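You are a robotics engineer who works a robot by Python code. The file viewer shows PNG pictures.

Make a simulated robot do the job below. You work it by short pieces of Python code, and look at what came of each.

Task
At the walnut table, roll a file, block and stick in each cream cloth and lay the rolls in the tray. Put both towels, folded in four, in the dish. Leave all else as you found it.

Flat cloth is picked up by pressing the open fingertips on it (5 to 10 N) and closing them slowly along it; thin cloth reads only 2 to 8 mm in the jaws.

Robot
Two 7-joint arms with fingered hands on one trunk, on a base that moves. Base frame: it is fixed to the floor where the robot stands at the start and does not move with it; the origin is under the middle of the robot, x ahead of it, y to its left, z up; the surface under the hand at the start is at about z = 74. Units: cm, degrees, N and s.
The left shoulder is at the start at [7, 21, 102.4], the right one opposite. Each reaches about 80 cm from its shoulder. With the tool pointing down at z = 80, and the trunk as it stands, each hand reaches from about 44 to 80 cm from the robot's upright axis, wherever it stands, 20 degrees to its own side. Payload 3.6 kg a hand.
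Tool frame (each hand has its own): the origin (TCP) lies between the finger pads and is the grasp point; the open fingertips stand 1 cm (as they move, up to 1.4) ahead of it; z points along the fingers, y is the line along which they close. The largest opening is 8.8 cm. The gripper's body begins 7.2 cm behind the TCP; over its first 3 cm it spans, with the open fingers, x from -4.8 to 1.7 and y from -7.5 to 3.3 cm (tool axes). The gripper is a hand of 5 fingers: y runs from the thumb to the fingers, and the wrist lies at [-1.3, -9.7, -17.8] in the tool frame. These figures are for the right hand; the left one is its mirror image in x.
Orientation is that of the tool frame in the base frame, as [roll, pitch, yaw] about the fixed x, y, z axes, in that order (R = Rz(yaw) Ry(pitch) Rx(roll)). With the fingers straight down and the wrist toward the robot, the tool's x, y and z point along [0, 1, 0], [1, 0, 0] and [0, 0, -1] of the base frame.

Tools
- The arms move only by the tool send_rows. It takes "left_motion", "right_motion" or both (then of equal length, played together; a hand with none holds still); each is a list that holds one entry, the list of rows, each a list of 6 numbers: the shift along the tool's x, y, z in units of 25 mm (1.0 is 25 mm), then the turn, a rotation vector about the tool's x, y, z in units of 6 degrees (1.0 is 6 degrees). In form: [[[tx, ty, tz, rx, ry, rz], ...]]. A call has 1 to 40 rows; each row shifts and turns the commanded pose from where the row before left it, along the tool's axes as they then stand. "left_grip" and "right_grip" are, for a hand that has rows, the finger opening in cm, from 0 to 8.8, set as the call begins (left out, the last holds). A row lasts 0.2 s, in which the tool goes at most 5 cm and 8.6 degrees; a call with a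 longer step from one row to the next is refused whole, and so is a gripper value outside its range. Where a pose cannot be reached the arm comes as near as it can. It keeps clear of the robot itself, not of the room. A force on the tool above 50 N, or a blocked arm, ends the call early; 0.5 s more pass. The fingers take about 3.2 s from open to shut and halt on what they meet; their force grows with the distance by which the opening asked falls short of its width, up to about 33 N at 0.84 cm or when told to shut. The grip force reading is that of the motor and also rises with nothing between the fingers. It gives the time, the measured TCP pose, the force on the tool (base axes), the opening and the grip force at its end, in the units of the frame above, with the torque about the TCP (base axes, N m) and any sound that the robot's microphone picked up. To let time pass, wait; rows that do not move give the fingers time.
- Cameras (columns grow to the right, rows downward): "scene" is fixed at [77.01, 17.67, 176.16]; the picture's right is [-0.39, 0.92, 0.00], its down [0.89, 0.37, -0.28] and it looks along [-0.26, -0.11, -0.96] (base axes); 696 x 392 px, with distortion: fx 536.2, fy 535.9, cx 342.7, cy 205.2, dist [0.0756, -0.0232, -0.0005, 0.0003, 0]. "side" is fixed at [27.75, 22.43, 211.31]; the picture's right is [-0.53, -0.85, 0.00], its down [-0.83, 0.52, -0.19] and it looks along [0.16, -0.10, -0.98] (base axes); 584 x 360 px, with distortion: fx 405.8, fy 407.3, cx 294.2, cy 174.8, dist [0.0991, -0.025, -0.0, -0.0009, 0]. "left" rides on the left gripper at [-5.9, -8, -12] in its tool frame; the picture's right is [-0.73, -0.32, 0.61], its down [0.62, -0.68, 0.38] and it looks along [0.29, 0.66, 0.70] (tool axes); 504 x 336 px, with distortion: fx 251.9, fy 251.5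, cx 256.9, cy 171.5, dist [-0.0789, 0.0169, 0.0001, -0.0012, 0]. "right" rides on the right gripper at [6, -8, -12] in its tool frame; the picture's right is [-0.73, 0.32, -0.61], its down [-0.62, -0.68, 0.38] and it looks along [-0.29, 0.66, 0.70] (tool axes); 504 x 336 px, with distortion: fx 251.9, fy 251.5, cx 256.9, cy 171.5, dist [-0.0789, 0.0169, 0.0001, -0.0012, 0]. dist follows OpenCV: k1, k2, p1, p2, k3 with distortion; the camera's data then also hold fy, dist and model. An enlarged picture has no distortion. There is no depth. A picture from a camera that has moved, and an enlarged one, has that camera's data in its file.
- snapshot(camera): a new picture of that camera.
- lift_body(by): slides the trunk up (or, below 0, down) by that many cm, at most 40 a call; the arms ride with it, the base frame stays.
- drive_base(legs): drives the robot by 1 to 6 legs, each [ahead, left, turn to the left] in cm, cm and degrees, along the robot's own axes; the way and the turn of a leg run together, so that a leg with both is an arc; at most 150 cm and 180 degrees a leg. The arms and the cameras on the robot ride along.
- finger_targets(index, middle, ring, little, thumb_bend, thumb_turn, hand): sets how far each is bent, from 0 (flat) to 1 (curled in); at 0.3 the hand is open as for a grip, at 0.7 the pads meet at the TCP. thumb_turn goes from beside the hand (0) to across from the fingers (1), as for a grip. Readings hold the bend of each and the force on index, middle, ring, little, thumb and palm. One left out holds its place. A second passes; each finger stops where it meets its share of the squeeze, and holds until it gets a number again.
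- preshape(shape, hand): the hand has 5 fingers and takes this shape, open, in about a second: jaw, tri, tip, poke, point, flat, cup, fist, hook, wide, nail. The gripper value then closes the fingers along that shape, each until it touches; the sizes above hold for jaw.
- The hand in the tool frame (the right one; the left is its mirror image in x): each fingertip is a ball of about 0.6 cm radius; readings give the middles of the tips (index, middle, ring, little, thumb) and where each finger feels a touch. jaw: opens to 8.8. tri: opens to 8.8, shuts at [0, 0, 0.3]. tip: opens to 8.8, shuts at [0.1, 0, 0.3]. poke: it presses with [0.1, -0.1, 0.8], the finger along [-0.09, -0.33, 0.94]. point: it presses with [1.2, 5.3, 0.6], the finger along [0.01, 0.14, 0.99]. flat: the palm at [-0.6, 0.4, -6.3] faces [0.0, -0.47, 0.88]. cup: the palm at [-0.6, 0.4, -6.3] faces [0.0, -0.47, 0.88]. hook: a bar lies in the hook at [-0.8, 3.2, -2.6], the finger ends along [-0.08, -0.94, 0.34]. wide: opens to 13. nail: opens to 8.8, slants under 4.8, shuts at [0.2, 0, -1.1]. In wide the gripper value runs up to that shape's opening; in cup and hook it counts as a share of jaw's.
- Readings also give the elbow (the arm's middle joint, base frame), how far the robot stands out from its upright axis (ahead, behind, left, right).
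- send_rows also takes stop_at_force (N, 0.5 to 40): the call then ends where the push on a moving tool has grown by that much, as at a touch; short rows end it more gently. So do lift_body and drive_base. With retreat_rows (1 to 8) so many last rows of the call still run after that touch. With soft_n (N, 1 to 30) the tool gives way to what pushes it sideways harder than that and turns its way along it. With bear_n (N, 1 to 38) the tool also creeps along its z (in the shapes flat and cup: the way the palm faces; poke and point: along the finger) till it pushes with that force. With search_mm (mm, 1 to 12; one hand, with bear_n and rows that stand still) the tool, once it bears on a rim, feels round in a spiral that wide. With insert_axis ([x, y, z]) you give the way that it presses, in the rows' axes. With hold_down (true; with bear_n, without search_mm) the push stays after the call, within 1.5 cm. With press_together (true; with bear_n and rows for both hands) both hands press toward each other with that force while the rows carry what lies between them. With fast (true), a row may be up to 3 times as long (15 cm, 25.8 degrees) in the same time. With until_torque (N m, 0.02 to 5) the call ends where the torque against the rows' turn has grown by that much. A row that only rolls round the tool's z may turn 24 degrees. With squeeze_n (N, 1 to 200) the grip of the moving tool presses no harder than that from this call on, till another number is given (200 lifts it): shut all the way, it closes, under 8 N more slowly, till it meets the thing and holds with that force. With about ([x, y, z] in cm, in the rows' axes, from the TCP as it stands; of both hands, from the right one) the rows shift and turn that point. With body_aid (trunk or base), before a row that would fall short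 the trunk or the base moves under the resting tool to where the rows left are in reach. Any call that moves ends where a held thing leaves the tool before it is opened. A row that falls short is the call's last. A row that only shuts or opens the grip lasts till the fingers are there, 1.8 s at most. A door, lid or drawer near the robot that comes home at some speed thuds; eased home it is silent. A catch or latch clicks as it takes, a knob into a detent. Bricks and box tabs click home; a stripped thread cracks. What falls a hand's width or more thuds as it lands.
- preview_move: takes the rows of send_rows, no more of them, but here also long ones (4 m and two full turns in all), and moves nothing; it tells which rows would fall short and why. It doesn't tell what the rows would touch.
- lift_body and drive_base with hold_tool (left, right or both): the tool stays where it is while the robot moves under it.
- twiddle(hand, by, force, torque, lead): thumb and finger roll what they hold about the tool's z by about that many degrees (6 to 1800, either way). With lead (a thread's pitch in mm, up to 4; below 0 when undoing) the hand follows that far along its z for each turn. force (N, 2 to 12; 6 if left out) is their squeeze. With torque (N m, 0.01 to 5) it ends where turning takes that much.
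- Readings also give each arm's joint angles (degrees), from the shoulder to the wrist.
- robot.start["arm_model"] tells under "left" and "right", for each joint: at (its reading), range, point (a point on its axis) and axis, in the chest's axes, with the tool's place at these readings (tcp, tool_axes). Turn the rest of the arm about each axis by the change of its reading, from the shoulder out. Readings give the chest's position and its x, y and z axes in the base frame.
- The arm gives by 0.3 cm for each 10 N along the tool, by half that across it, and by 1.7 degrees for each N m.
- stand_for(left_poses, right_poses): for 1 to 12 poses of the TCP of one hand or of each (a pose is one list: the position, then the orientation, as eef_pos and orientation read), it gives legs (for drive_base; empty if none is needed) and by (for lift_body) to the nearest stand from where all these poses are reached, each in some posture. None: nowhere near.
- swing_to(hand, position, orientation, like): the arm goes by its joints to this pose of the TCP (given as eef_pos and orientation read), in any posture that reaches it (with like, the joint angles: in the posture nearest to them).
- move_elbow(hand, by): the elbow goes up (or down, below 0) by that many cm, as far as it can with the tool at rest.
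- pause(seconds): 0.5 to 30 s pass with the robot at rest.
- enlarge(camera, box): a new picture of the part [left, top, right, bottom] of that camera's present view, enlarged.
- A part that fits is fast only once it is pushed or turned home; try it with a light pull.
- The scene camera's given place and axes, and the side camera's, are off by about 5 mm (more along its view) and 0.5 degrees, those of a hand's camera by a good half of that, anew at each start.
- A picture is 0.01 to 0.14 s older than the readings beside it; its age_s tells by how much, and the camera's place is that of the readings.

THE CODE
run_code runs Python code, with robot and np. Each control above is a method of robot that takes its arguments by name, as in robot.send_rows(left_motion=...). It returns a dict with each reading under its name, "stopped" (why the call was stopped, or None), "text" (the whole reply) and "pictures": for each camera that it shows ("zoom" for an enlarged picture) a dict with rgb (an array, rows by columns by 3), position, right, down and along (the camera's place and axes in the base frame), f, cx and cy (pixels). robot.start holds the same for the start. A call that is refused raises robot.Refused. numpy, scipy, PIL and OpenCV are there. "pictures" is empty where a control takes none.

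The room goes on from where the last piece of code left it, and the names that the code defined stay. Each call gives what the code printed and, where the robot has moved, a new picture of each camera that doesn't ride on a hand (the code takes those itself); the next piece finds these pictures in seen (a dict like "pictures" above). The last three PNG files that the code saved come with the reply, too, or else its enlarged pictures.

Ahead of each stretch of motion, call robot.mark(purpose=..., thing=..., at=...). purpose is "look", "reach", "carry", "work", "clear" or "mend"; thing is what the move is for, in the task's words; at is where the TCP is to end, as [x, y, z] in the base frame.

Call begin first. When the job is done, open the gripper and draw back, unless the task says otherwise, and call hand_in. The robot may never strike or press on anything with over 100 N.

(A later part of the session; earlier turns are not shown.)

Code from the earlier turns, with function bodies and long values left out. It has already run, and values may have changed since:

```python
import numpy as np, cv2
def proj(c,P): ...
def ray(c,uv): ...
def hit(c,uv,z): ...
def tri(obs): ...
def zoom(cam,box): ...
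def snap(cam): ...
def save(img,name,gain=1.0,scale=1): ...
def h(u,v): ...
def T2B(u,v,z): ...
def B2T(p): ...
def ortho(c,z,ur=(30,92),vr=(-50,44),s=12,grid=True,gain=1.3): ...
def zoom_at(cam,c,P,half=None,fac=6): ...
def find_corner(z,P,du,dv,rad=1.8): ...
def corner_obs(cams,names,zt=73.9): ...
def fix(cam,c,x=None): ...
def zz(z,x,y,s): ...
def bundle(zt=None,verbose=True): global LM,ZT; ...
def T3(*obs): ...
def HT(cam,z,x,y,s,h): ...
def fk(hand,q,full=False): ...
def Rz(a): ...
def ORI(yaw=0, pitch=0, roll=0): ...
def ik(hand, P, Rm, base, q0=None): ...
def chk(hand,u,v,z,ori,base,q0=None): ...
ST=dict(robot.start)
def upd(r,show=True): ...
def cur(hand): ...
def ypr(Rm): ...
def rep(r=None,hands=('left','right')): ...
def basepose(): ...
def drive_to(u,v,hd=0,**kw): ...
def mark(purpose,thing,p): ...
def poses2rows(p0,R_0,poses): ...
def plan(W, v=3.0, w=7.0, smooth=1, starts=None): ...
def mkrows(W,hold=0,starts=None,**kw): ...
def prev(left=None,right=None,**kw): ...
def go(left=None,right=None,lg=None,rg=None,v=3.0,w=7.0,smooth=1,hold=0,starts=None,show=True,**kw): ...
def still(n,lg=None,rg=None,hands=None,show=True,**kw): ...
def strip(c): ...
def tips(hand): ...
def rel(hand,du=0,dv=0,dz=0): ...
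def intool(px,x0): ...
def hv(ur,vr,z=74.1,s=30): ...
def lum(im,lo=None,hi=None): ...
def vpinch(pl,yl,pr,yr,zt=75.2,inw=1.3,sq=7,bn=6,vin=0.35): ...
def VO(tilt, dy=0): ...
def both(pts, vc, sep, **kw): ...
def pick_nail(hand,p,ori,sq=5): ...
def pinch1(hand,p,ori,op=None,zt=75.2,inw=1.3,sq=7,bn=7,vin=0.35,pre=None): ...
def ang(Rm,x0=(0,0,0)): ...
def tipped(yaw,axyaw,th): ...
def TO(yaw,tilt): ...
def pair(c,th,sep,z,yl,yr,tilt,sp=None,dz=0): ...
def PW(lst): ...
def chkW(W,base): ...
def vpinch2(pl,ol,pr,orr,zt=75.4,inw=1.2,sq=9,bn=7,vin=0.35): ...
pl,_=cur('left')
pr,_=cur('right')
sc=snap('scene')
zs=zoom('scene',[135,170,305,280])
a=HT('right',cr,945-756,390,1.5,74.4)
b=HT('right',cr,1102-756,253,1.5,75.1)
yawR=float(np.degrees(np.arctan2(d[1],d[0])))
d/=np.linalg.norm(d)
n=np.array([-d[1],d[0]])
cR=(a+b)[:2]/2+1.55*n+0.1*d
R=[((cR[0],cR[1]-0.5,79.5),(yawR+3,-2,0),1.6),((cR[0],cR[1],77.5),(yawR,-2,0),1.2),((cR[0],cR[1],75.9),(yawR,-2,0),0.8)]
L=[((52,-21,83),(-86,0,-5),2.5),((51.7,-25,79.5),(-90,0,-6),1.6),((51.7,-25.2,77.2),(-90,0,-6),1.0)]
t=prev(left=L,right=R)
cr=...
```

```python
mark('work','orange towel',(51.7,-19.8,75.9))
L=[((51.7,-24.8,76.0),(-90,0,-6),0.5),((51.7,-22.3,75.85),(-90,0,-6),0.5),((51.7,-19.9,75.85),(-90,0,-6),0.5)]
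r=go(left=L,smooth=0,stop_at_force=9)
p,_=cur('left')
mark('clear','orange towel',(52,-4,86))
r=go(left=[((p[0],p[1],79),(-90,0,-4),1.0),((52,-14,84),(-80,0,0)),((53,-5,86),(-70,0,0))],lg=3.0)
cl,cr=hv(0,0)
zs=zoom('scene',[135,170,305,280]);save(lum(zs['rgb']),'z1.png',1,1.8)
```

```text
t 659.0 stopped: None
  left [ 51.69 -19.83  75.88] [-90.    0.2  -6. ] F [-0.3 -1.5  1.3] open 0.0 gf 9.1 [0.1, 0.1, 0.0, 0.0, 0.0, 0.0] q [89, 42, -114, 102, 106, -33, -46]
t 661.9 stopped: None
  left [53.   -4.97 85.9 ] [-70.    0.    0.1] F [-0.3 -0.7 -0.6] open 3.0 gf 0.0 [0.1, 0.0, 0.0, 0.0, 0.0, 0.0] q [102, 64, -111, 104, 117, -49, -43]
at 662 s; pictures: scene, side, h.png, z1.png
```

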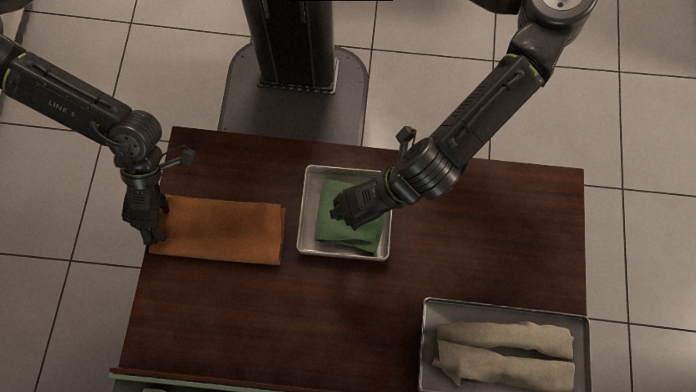

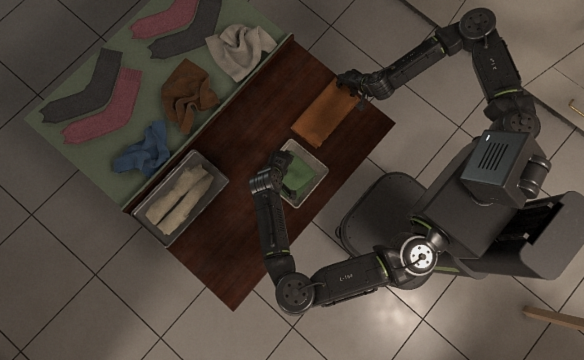

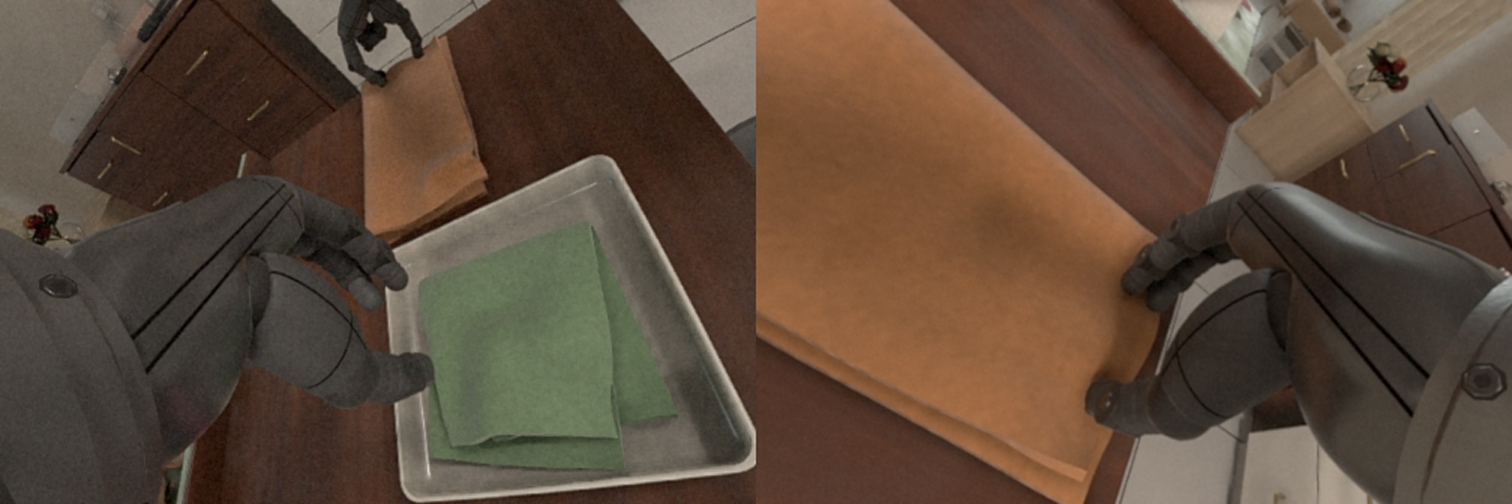

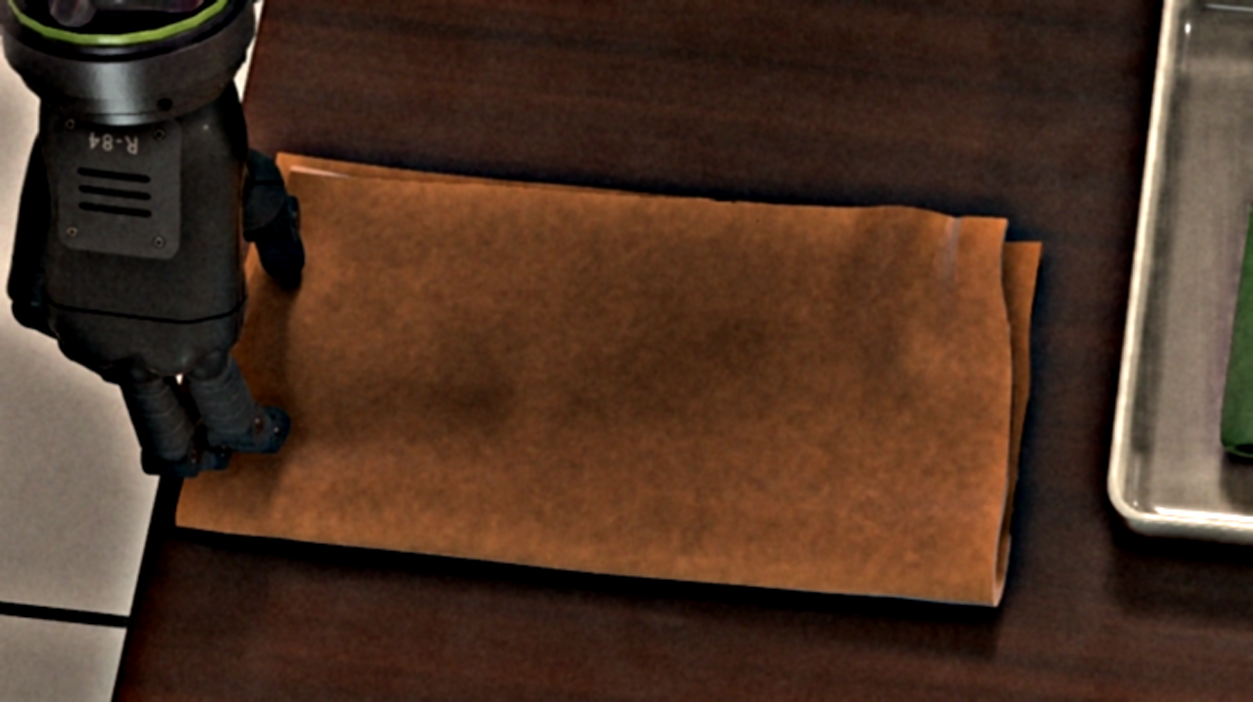

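```python
mark('work','orange towel',(56.5,-41,80))
r=upd(robot.send_rows(right_motion=[[[0.]*6]*6],right_grip=0,bear_n=9,squeeze_n=10))
print(ST['right_fingertips'])
p,_=cur('right')
r=go(right=[((p[0],p[1]+0.5,79.5),(-0.5,0,0))],v=1.0,smooth=0)
print(ST['right_fingertips'])
cl,cr=hv(0,0)
zl=zoom('left',[215,0,345,170]);save(lum(zl['rgb']),'z2.png',1,2)
```

```text
t 665.6 stopped: None
  left [52.96 -5.01 85.95] [-70.1  -0.1   0.1] F [-0.3 -1.2 -0.2] open 3.0 gf 0.0 [0.0, 0.1, 0.0, 0.1, 0.1, 0.0] q [102, 65, -111, 104, 118, -49, -43]
  right [ 56.93 -41.74  75.62] [-0.5 -1.9  0.2] F [-0.9 -0.3  9.3] open 0.11 gf 10.4 [0.0, 0.1, 0.0, 0.0, 0.1, 0.0] q [84, 43, -110, 112, 35, -63, 89]
[[0.75, 0.23, 0.28], [-0.6, 0.29, 0.36], [-2.06, -0.34, -5.47], [-3.12, -0.38, -6.0], [-0.04, -1.69, 0.27]]
t 667.1 stopped: None
  right [ 56.9  -41.29  79.21] [-0.5 -0.1 -0. ] F [ 0.2 -1.1  0.1] open 0.07 gf 9.5 [0.1, 0.0, 0.0, 0.1, 0.0, 0.0] q [88, 44, -107, 114, 42, -66, 85]
[[0.75, 0.23, 0.28], [-0.62, 0.23, 0.29], [-2.06, -0.34, -5.47], [-3.12, -0.38, -6.0], [-0.04, -1.69, 0.27]]
at 667 s; pictures: scene, side, h.png, z2.png
```

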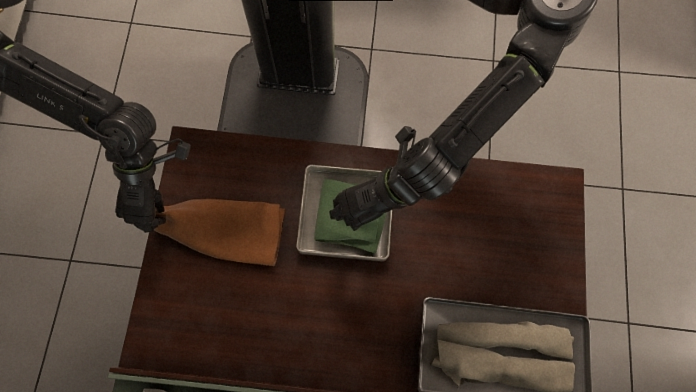

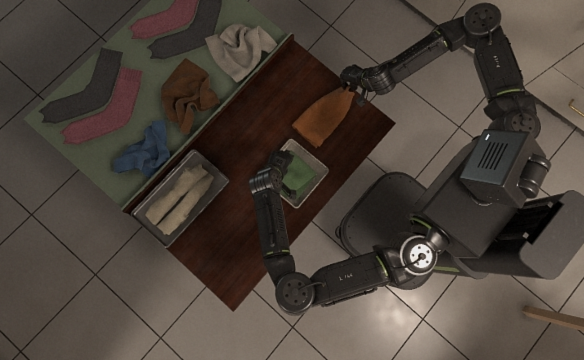

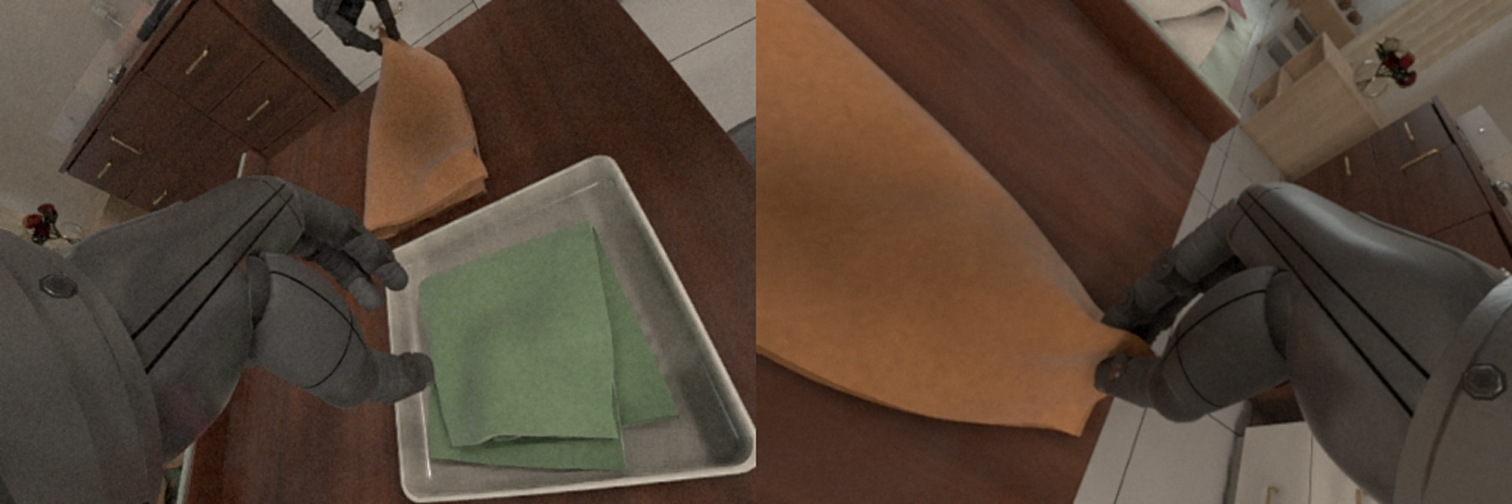

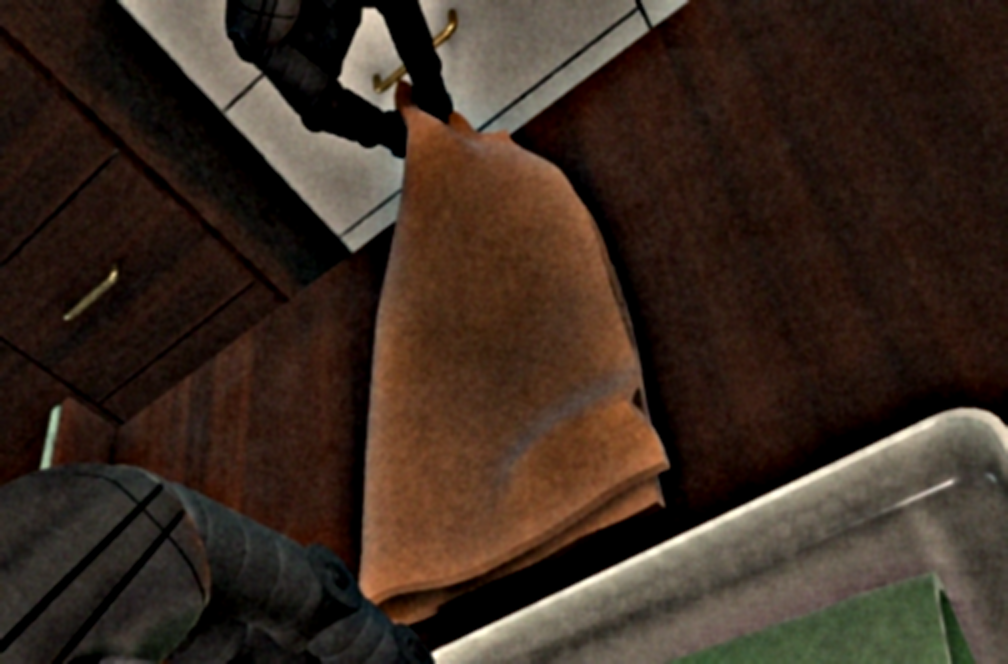

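```python
mark('carry','orange towel',(51.8,-19,102))
for ro in (28,20,12):
    R=[((56.5,-39.5,87),(0,0,ro*0.4)),((56,-39.5,95),(0.5,0,ro*0.75)),((55.6,-41,102),(1.3,0,ro))]
    t=prev(right=R,v=2.6)
    if t['text'].startswith('every'): break
print(ro)
if t['text'].startswith('every'):
    r=go(right=R,v=2.6)
    drive_to(0.5,-6.5)
    upd(robot.pause(seconds=1.0),False)
    cl,cr=hv(0,0)
    zs=zoom('scene',[230,100,410,270]);save(lum(zs['rgb']),'z1.png',1,1.6)
    zd=zoom('side',[255,115,355,215]);save(lum(zd['rgb']),'z2.png',1,1.6)
```

```text
11 rows; every row is in reach
right fingertips at the last pose, as now bent (base frame): [[65.0, -23.1, 101.4], [65.4, -24.2, 102.0], [64.4, -23.1, 107.8], [64.6, -23.7, 108.7], [63.4, -24.3, 101.7]]
28
t 670.2 stopped: None
  right [ 55.56 -41.04 102.  ] [ 0.9 -0.3 27.9] F [-0.4  1.2  0.1] open 0.04 gf 9.6 [0.1, 0.0, 0.0, 0.0, 0.1, 0.0] q [142, 20, -130, 110, 86, -74, 70]
t 672.4 stopped: None
  left [49.18 15.38 85.89] [-70.2  -0.1   0.2] F [-0.7 -1.4 -0.6] open 3.0 gf 0.0 [0.1, 0.0, 0.0, 0.0, 0.1, 0.0] q [102, 65, -111, 104, 118, -49, -43]
  right [ 51.68 -20.75 101.99] [ 0.8 -0.3 28. ] F [-0.7  0.7  0.4] open 0.04 gf 9.8 [0.1, 0.0, 0.1, 0.1, 0.1, 0.0] q [142, 20, -130, 110, 86, -74, 70]
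base [ 4.5000e-01 -7.5900e+00 -1.0000e-01  1.0708e+02]
at 675 s; pictures: scene, side, h.png, z1.png, z2.png
```

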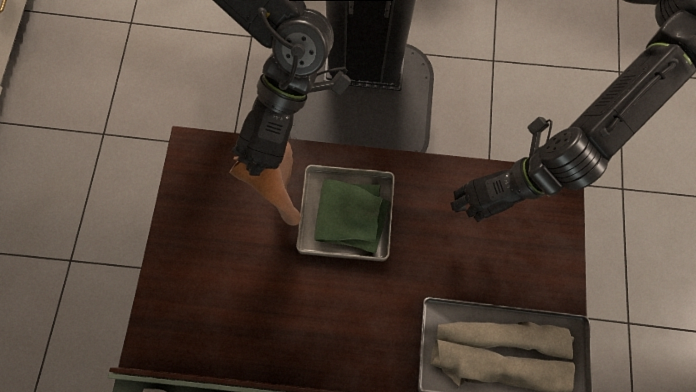

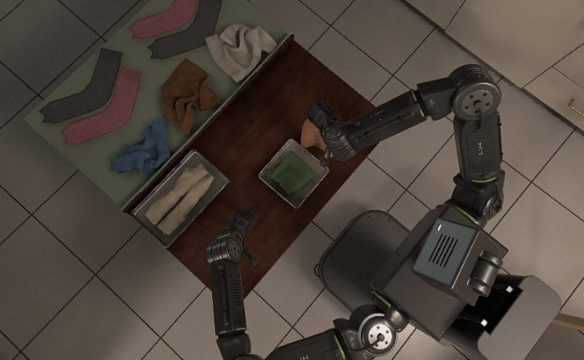

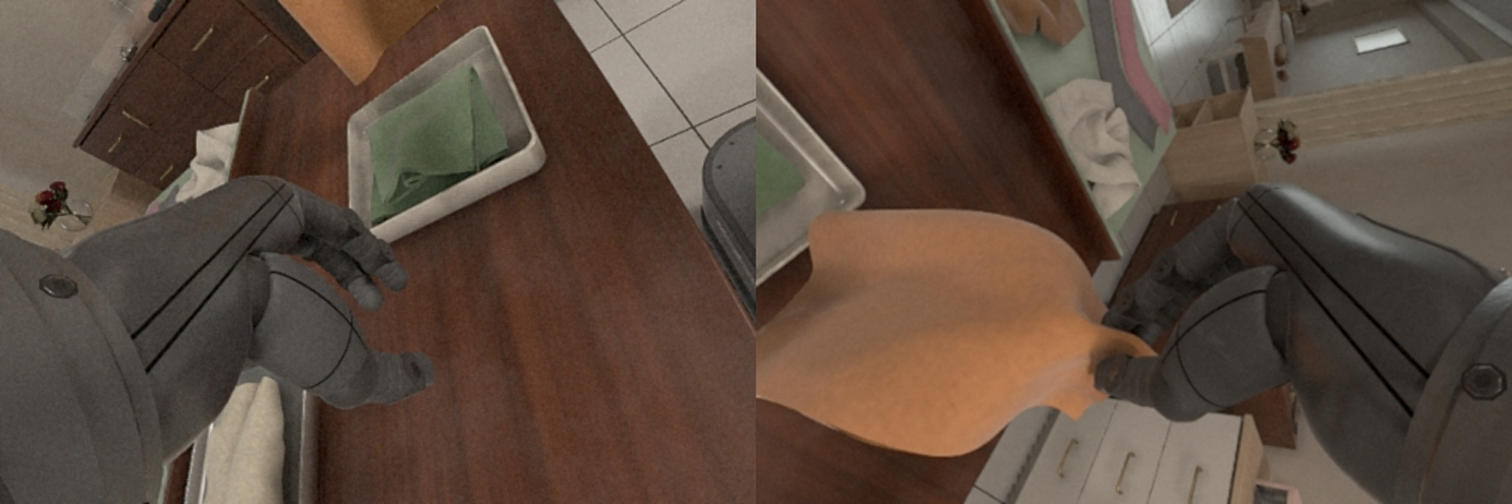

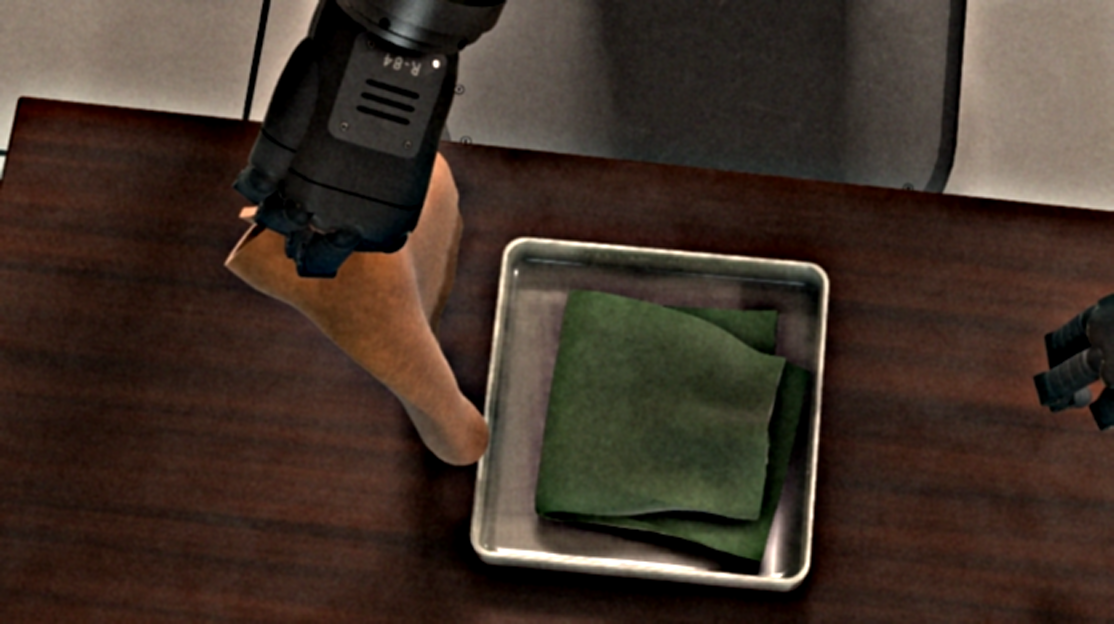

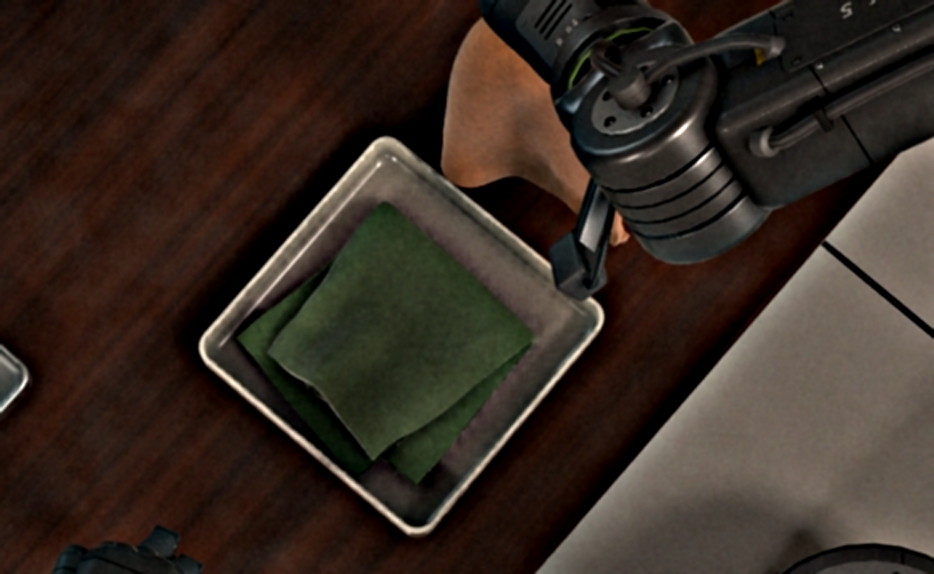

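```python
print('far',T3(('scene',zs,470,463,1.6),('side',zd,455,183,1.6),('left',cl,358,85,1.5)))
print('near',T3(('side',zd,622,244,1.6),('left',cl,438,8,1.5)))
mark('work','orange towel',(52.6,-3,89))
for ro in (18,10,4):
    R=[((52.5,-21.8,97.8),(2,0,26),1.4),((52.6,-15,94.6),(2,0,22),1.4),((52.6,-8.5,91.6),(2,0,(22+ro)/2),1.4),((52.6,-3.2,89),(2,0,ro),1.2)]
    t=prev(right=R)
    if t['text'].startswith('every'): break
print(ro)
if t['text'].startswith('every'):
    r=go(right=R)
    cl,cr=hv(0,0)
    zs=zoom('scene',[280,140,430,270]);save(lum(zs['rgb']),'z1.png',1,1.6)
    zd=zoom('side',[250,130,340,215]);save(lum(zd['rgb']),'z2.png',1,1.6)
```

```text
far (array([ 55.11, -15.42,  79.21]), [5.8, 12.9, 6.0])
near (array([ 44.95, -18.86,  79.08]), [7.4, 5.0])
21 rows; every row is in reach
right fingertips at the last pose, as now bent (base frame): [[51.2, 12.5, 88.5], [51.7, 11.3, 88.9], [51.0, 11.5, 94.9], [51.3, 10.7, 95.6], [49.8, 11.3, 88.8]]
18
t 679.3 stopped: None
  right [52.57 -3.22 89.03] [ 2.   0.  18.1] F [-0.5  0.3 -0.6] open 0.04 gf 9.9 [0.0, 0.0, 0.0, 0.0, 0.0, 0.1] q [116, -2, -120, 92, 77, -75, 88]
at 679 s; pictures: scene, side, h.png, z1.png, z2.png
```

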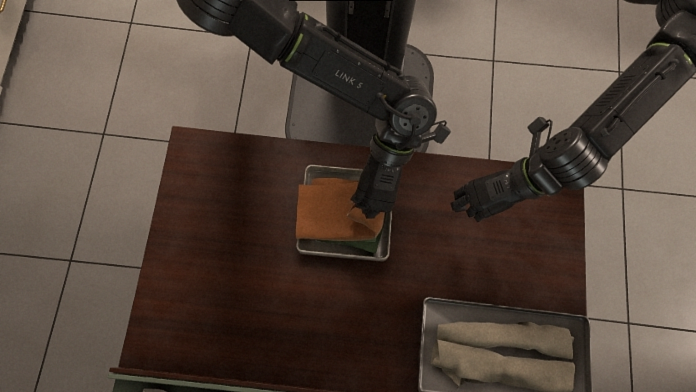

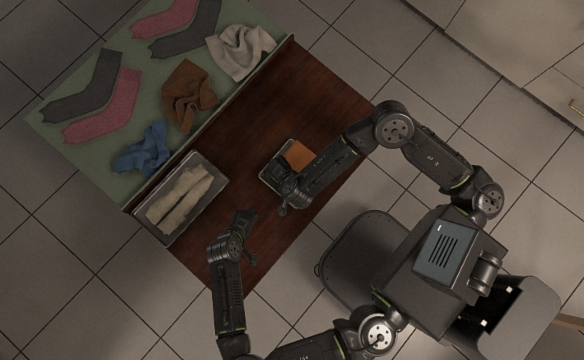

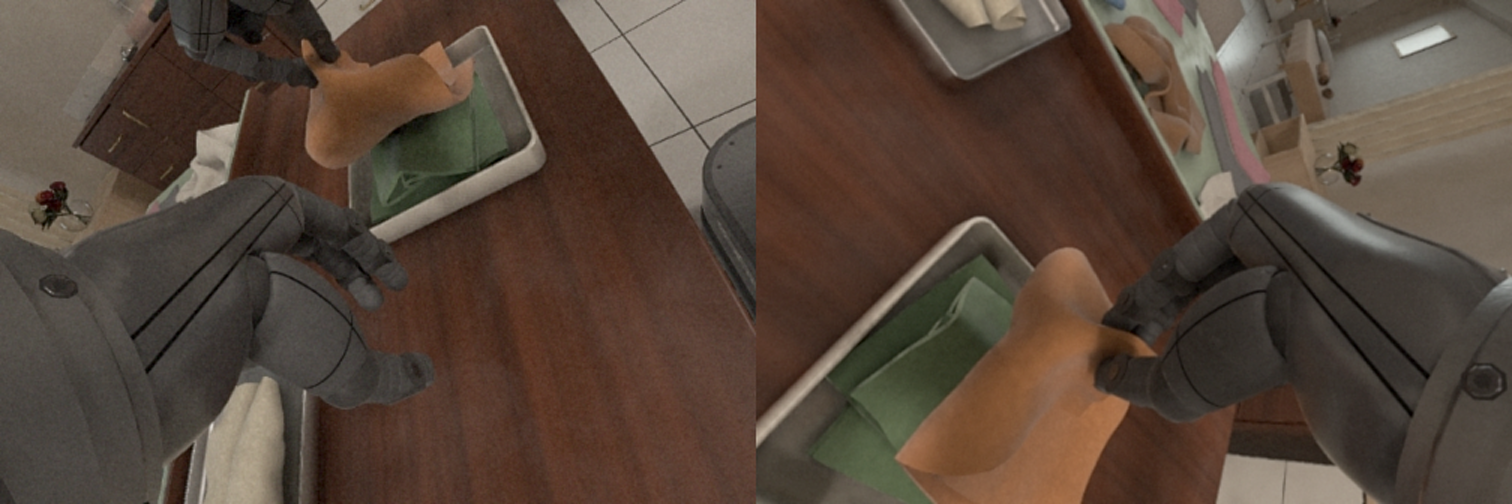

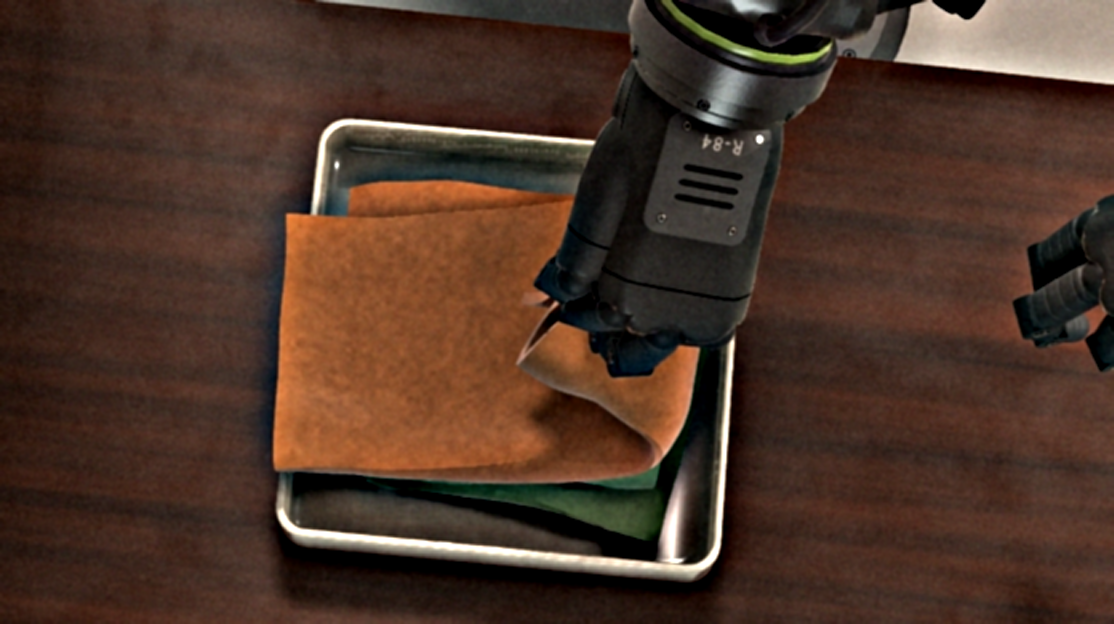

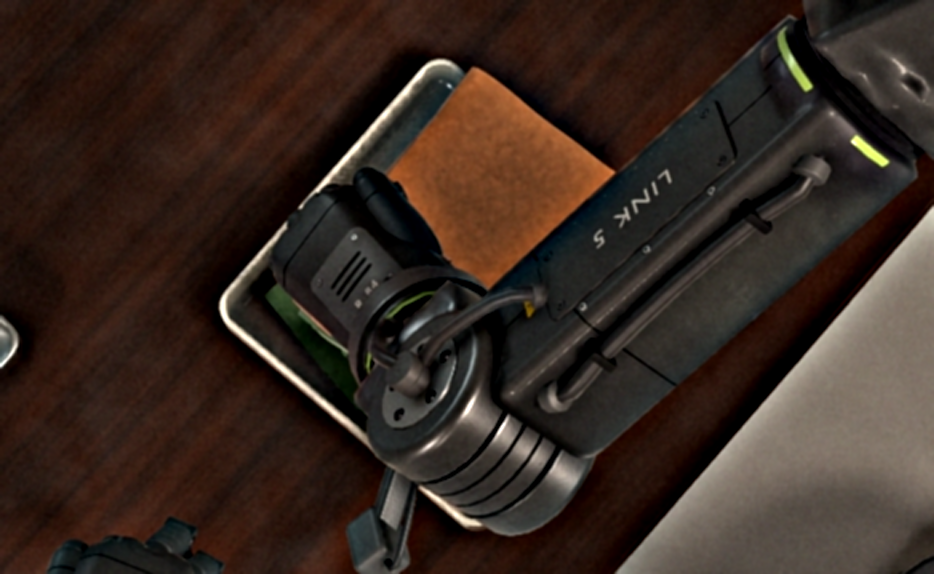

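```python
print(T3(('scene',zs,274,470,1.6),('side',zd,472,67,1.6)),HT('scene',zs,287,213,1.6,77.4),HT('scene',zs,350,187,1.6,76))
R=[((52.7,0.9,88.8),(2,0,12),0.7)]
t=prev(right=R,smooth=0)
if t['text'].startswith('every'):
    r=go(right=R,smooth=0)
    cl,cr=hv(0,0)
    zs=zoom('scene',[280,140,430,270]);save(lum(zs['rgb']),'z1.png',1,1.6)
    zd=zoom('side',[250,130,340,215]);save(lum(zd['rgb']),'z2.png',1,1.6)
```

```text
(array([ 57.45, -15.68,  78.32]), [0.1, 0.2]) [ 46.64 -16.71  77.4 ] [ 44.77 -14.46  76.  ]
6 rows; every row is in reach
right fingertips at the last pose, as now bent (base frame): [[50.3, 16.5, 88.4], [50.7, 15.3, 88.6], [50.2, 14.9, 94.6], [50.5, 14.0, 95.2], [48.7, 15.3, 88.5]]
t 681.1 stopped: None
  right [52.76  0.98 88.79] [ 2.   0.2 11.8] F [-0.1 -0.6  0.4] open 0.04 gf 9.8 [0.0, 0.0, 0.0, 0.1, 0.0, 0.1] q [106, -2, -109, 87, 69, -80, 87]
at 682 s; pictures: scene, side, h.png, z1.png, z2.png
```

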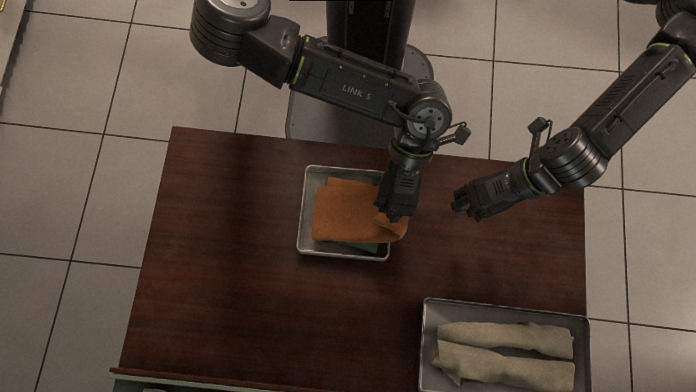

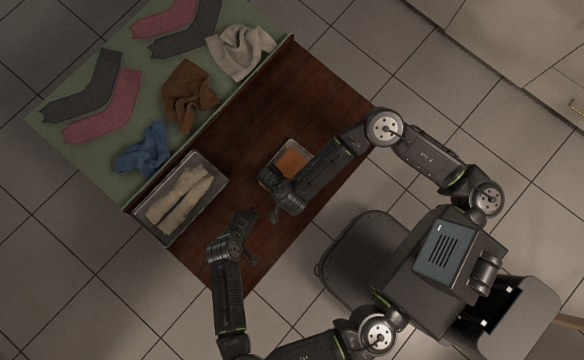

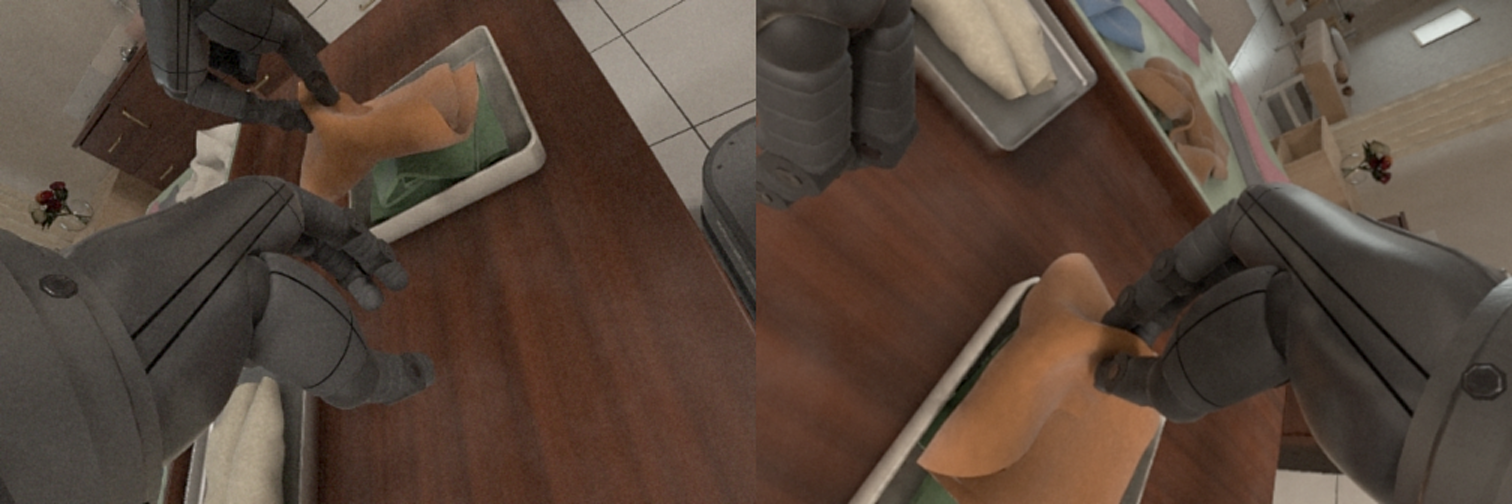

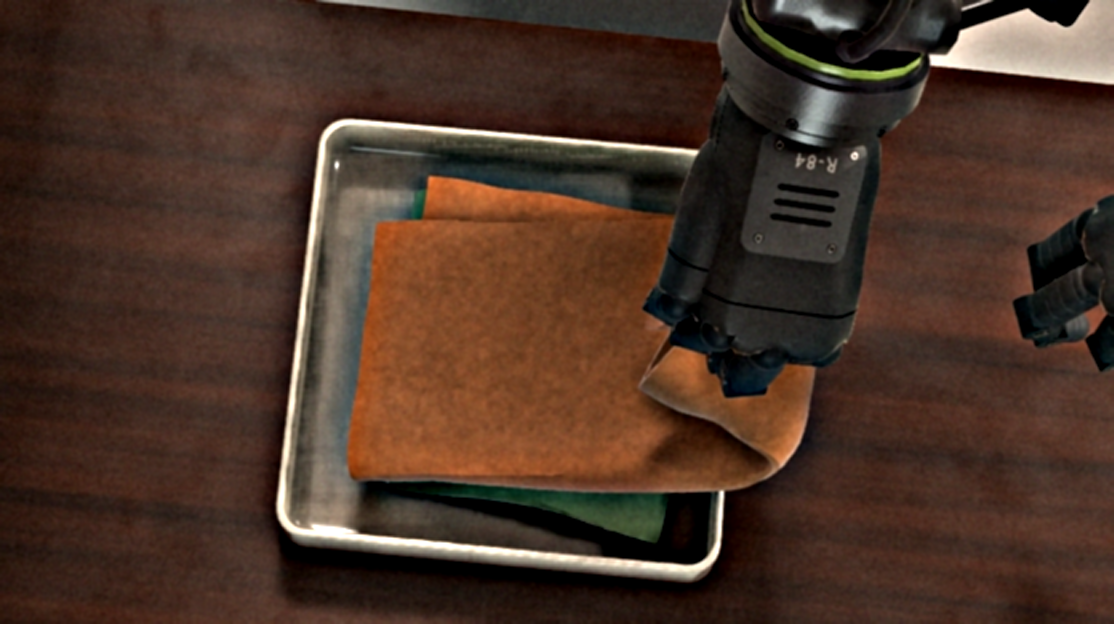

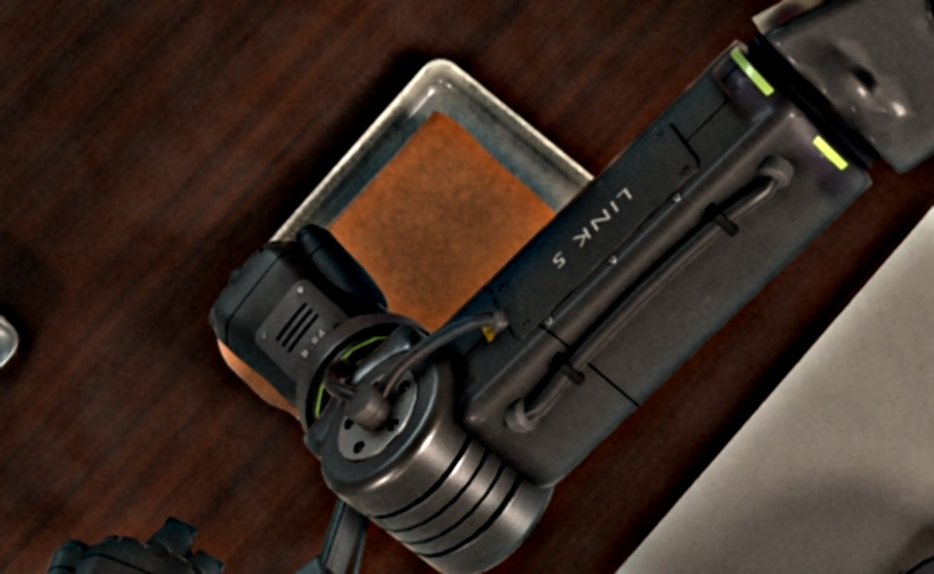

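```python
print(T3(('scene',zs,351,476,1.6),('side',zd,436,111,1.6)),HT('scene',zs,377,223,1.6,76.8),HT('scene',zs,429,177,1.6,76.4))
mark('work','orange towel',(52.2,-11.4,79.3))
R=[((52.6,-3.5,86.6),(2,-2,8),1.2),((52.5,-8.3,83.9),(2,-6,2),1.0),((52.5,-11.2,81.6),(2,-10,-3),0.8),((52.4,-11.4,79.8),(2,-8,-2),0.6)]
t=prev(right=R)
if t['text'].startswith('every'):
    r=go(right=R)
    cl,cr=hv(0,0)
    zs=zoom('scene',[280,150,410,270]);save(lum(zs['rgb']),'z1.png',1,1.6)
    zl=zoom('left',[215,0,375,160]);save(lum(zl['rgb']),'z2.png',1.1,2)
```

```text
(array([ 57.32, -12.73,  78.28]), [0.9, 0.6]) [ 46.45 -13.09  76.8 ] [ 44.11 -11.26  76.4 ]
20 rows; every row is in reach
right fingertips at the last pose, as now bent (base frame): [[53.5, 4.7, 79.6], [54.0, 3.5, 79.5], [53.2, 1.4, 85.2], [53.4, 0.4, 85.5], [52.0, 3.4, 79.3]]
t 685.9 stopped: None
  right [ 52.48 -11.48  79.91] [ 2.2 -8.4 -1.9] F [ 0.7 -0.9  1.2] open 0.0 gf 9.7 [0.1, 0.0, 0.0, 0.0, 0.0, 0.1] q [100, 25, -122, 114, 36, -65, 110]
at 686 s; pictures: scene, side, h.png, z1.png, z2.png
```

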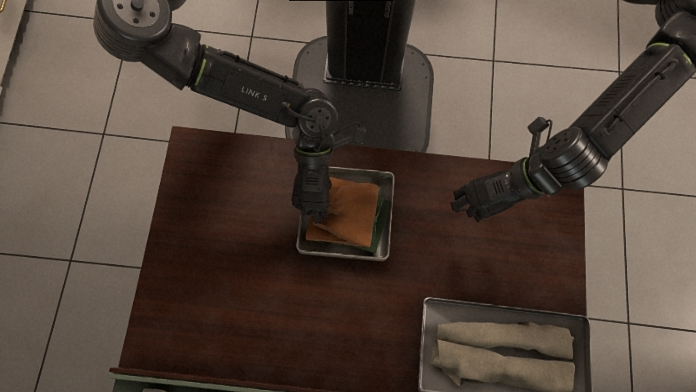

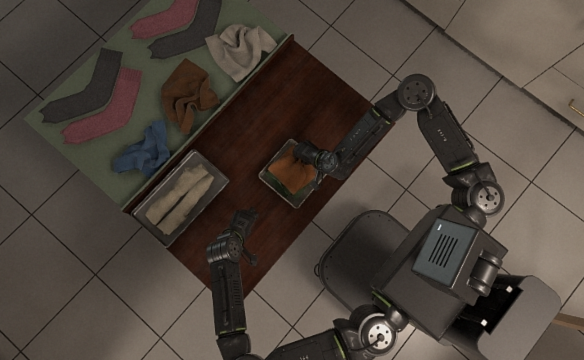

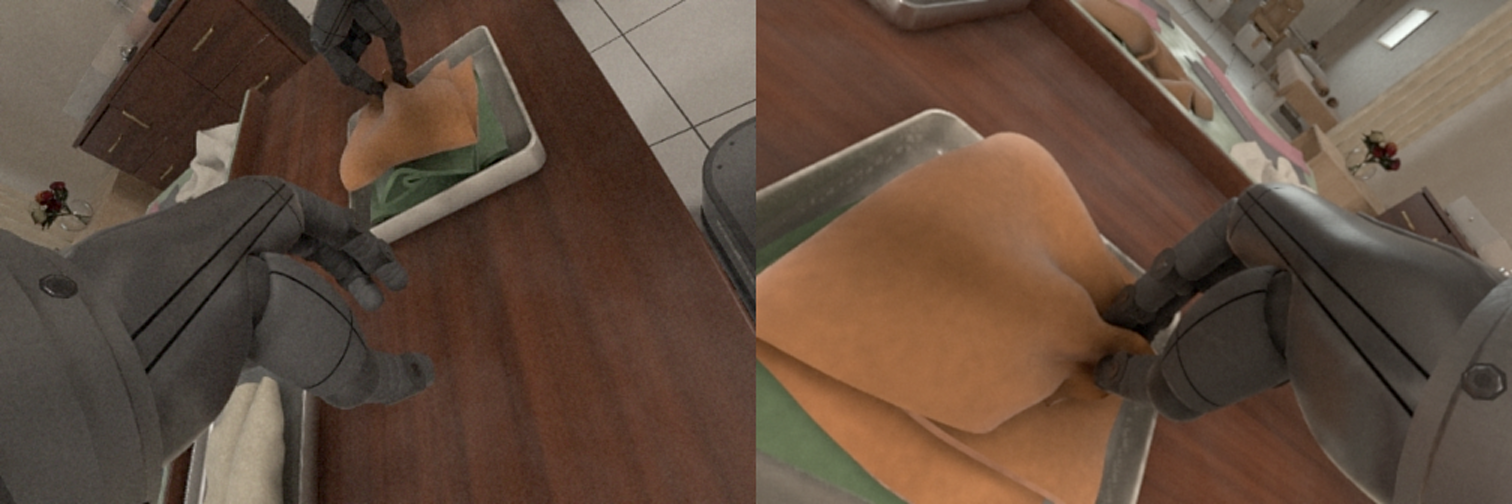

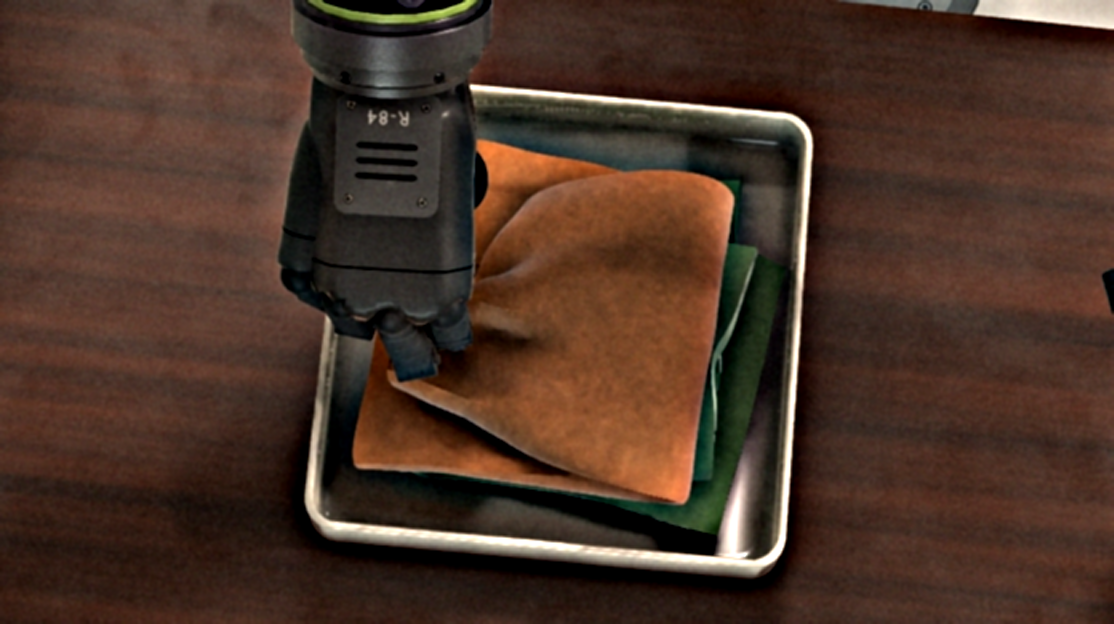

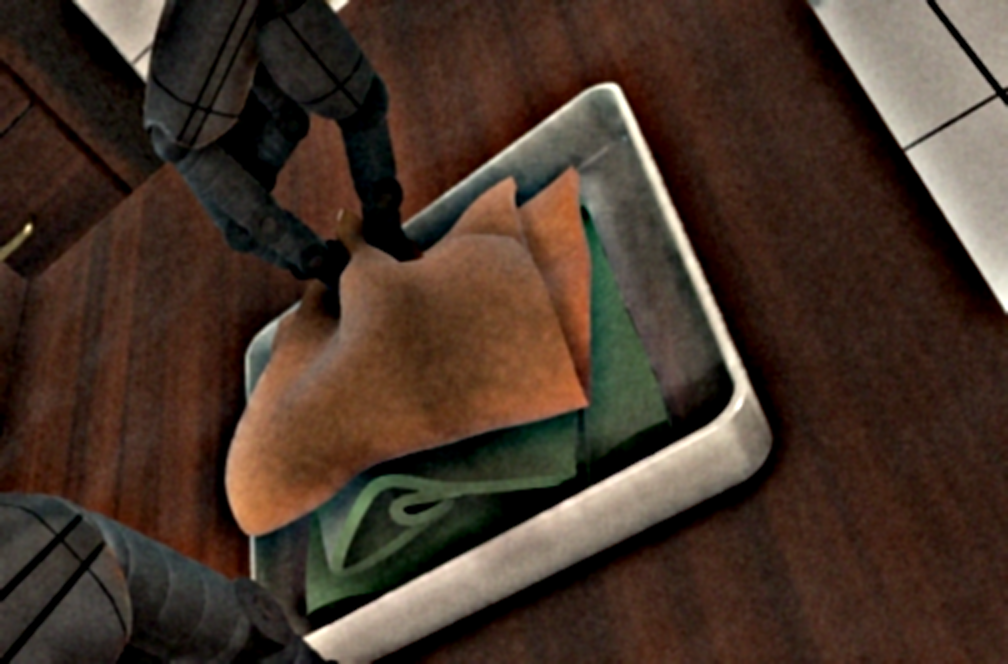

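```python
R=[((51.4,-11.3,81.3),(2,14,-2),0.8),((50.4,-11.4,80.6),(2,20,-2),0.6),((50.6,-11.4,79.8),(2,18,-2),0.5),((52.3,-11.4,79.4),(2,4,-2),0.45)]
t=prev(right=R,smooth=0)
if t['text'].startswith('every'):
    r=go(right=R,smooth=0)
    cl,cr=hv(0,0)
    zs=zoom('scene',[280,150,410,270]);save(lum(zs['rgb']),'z1.png',1,1.6)
    zl=zoom('left',[215,0,375,160]);save(lum(zl['rgb']),'z2.png',1.1,2)
```

```text
11 rows; every row is in reach
right fingertips at the last pose, as now bent (base frame): [[53.3, 4.7, 79.1], [53.7, 3.5, 78.9], [54.1, 1.8, 84.8], [54.4, 0.8, 85.1], [51.8, 3.4, 79.2]]
t 688.7 stopped: None
  right [ 52.2  -11.44  79.36] [ 1.6  4.4 -2. ] F [-0.7 -0.7  2.3] open 0.0 gf 10.2 [0.1, 0.0, 0.0, 0.0, 0.1, 0.0] q [102, 23, -122, 107, 56, -58, 98]
at 689 s; pictures: scene, side, h.png, z1.png, z2.png
```

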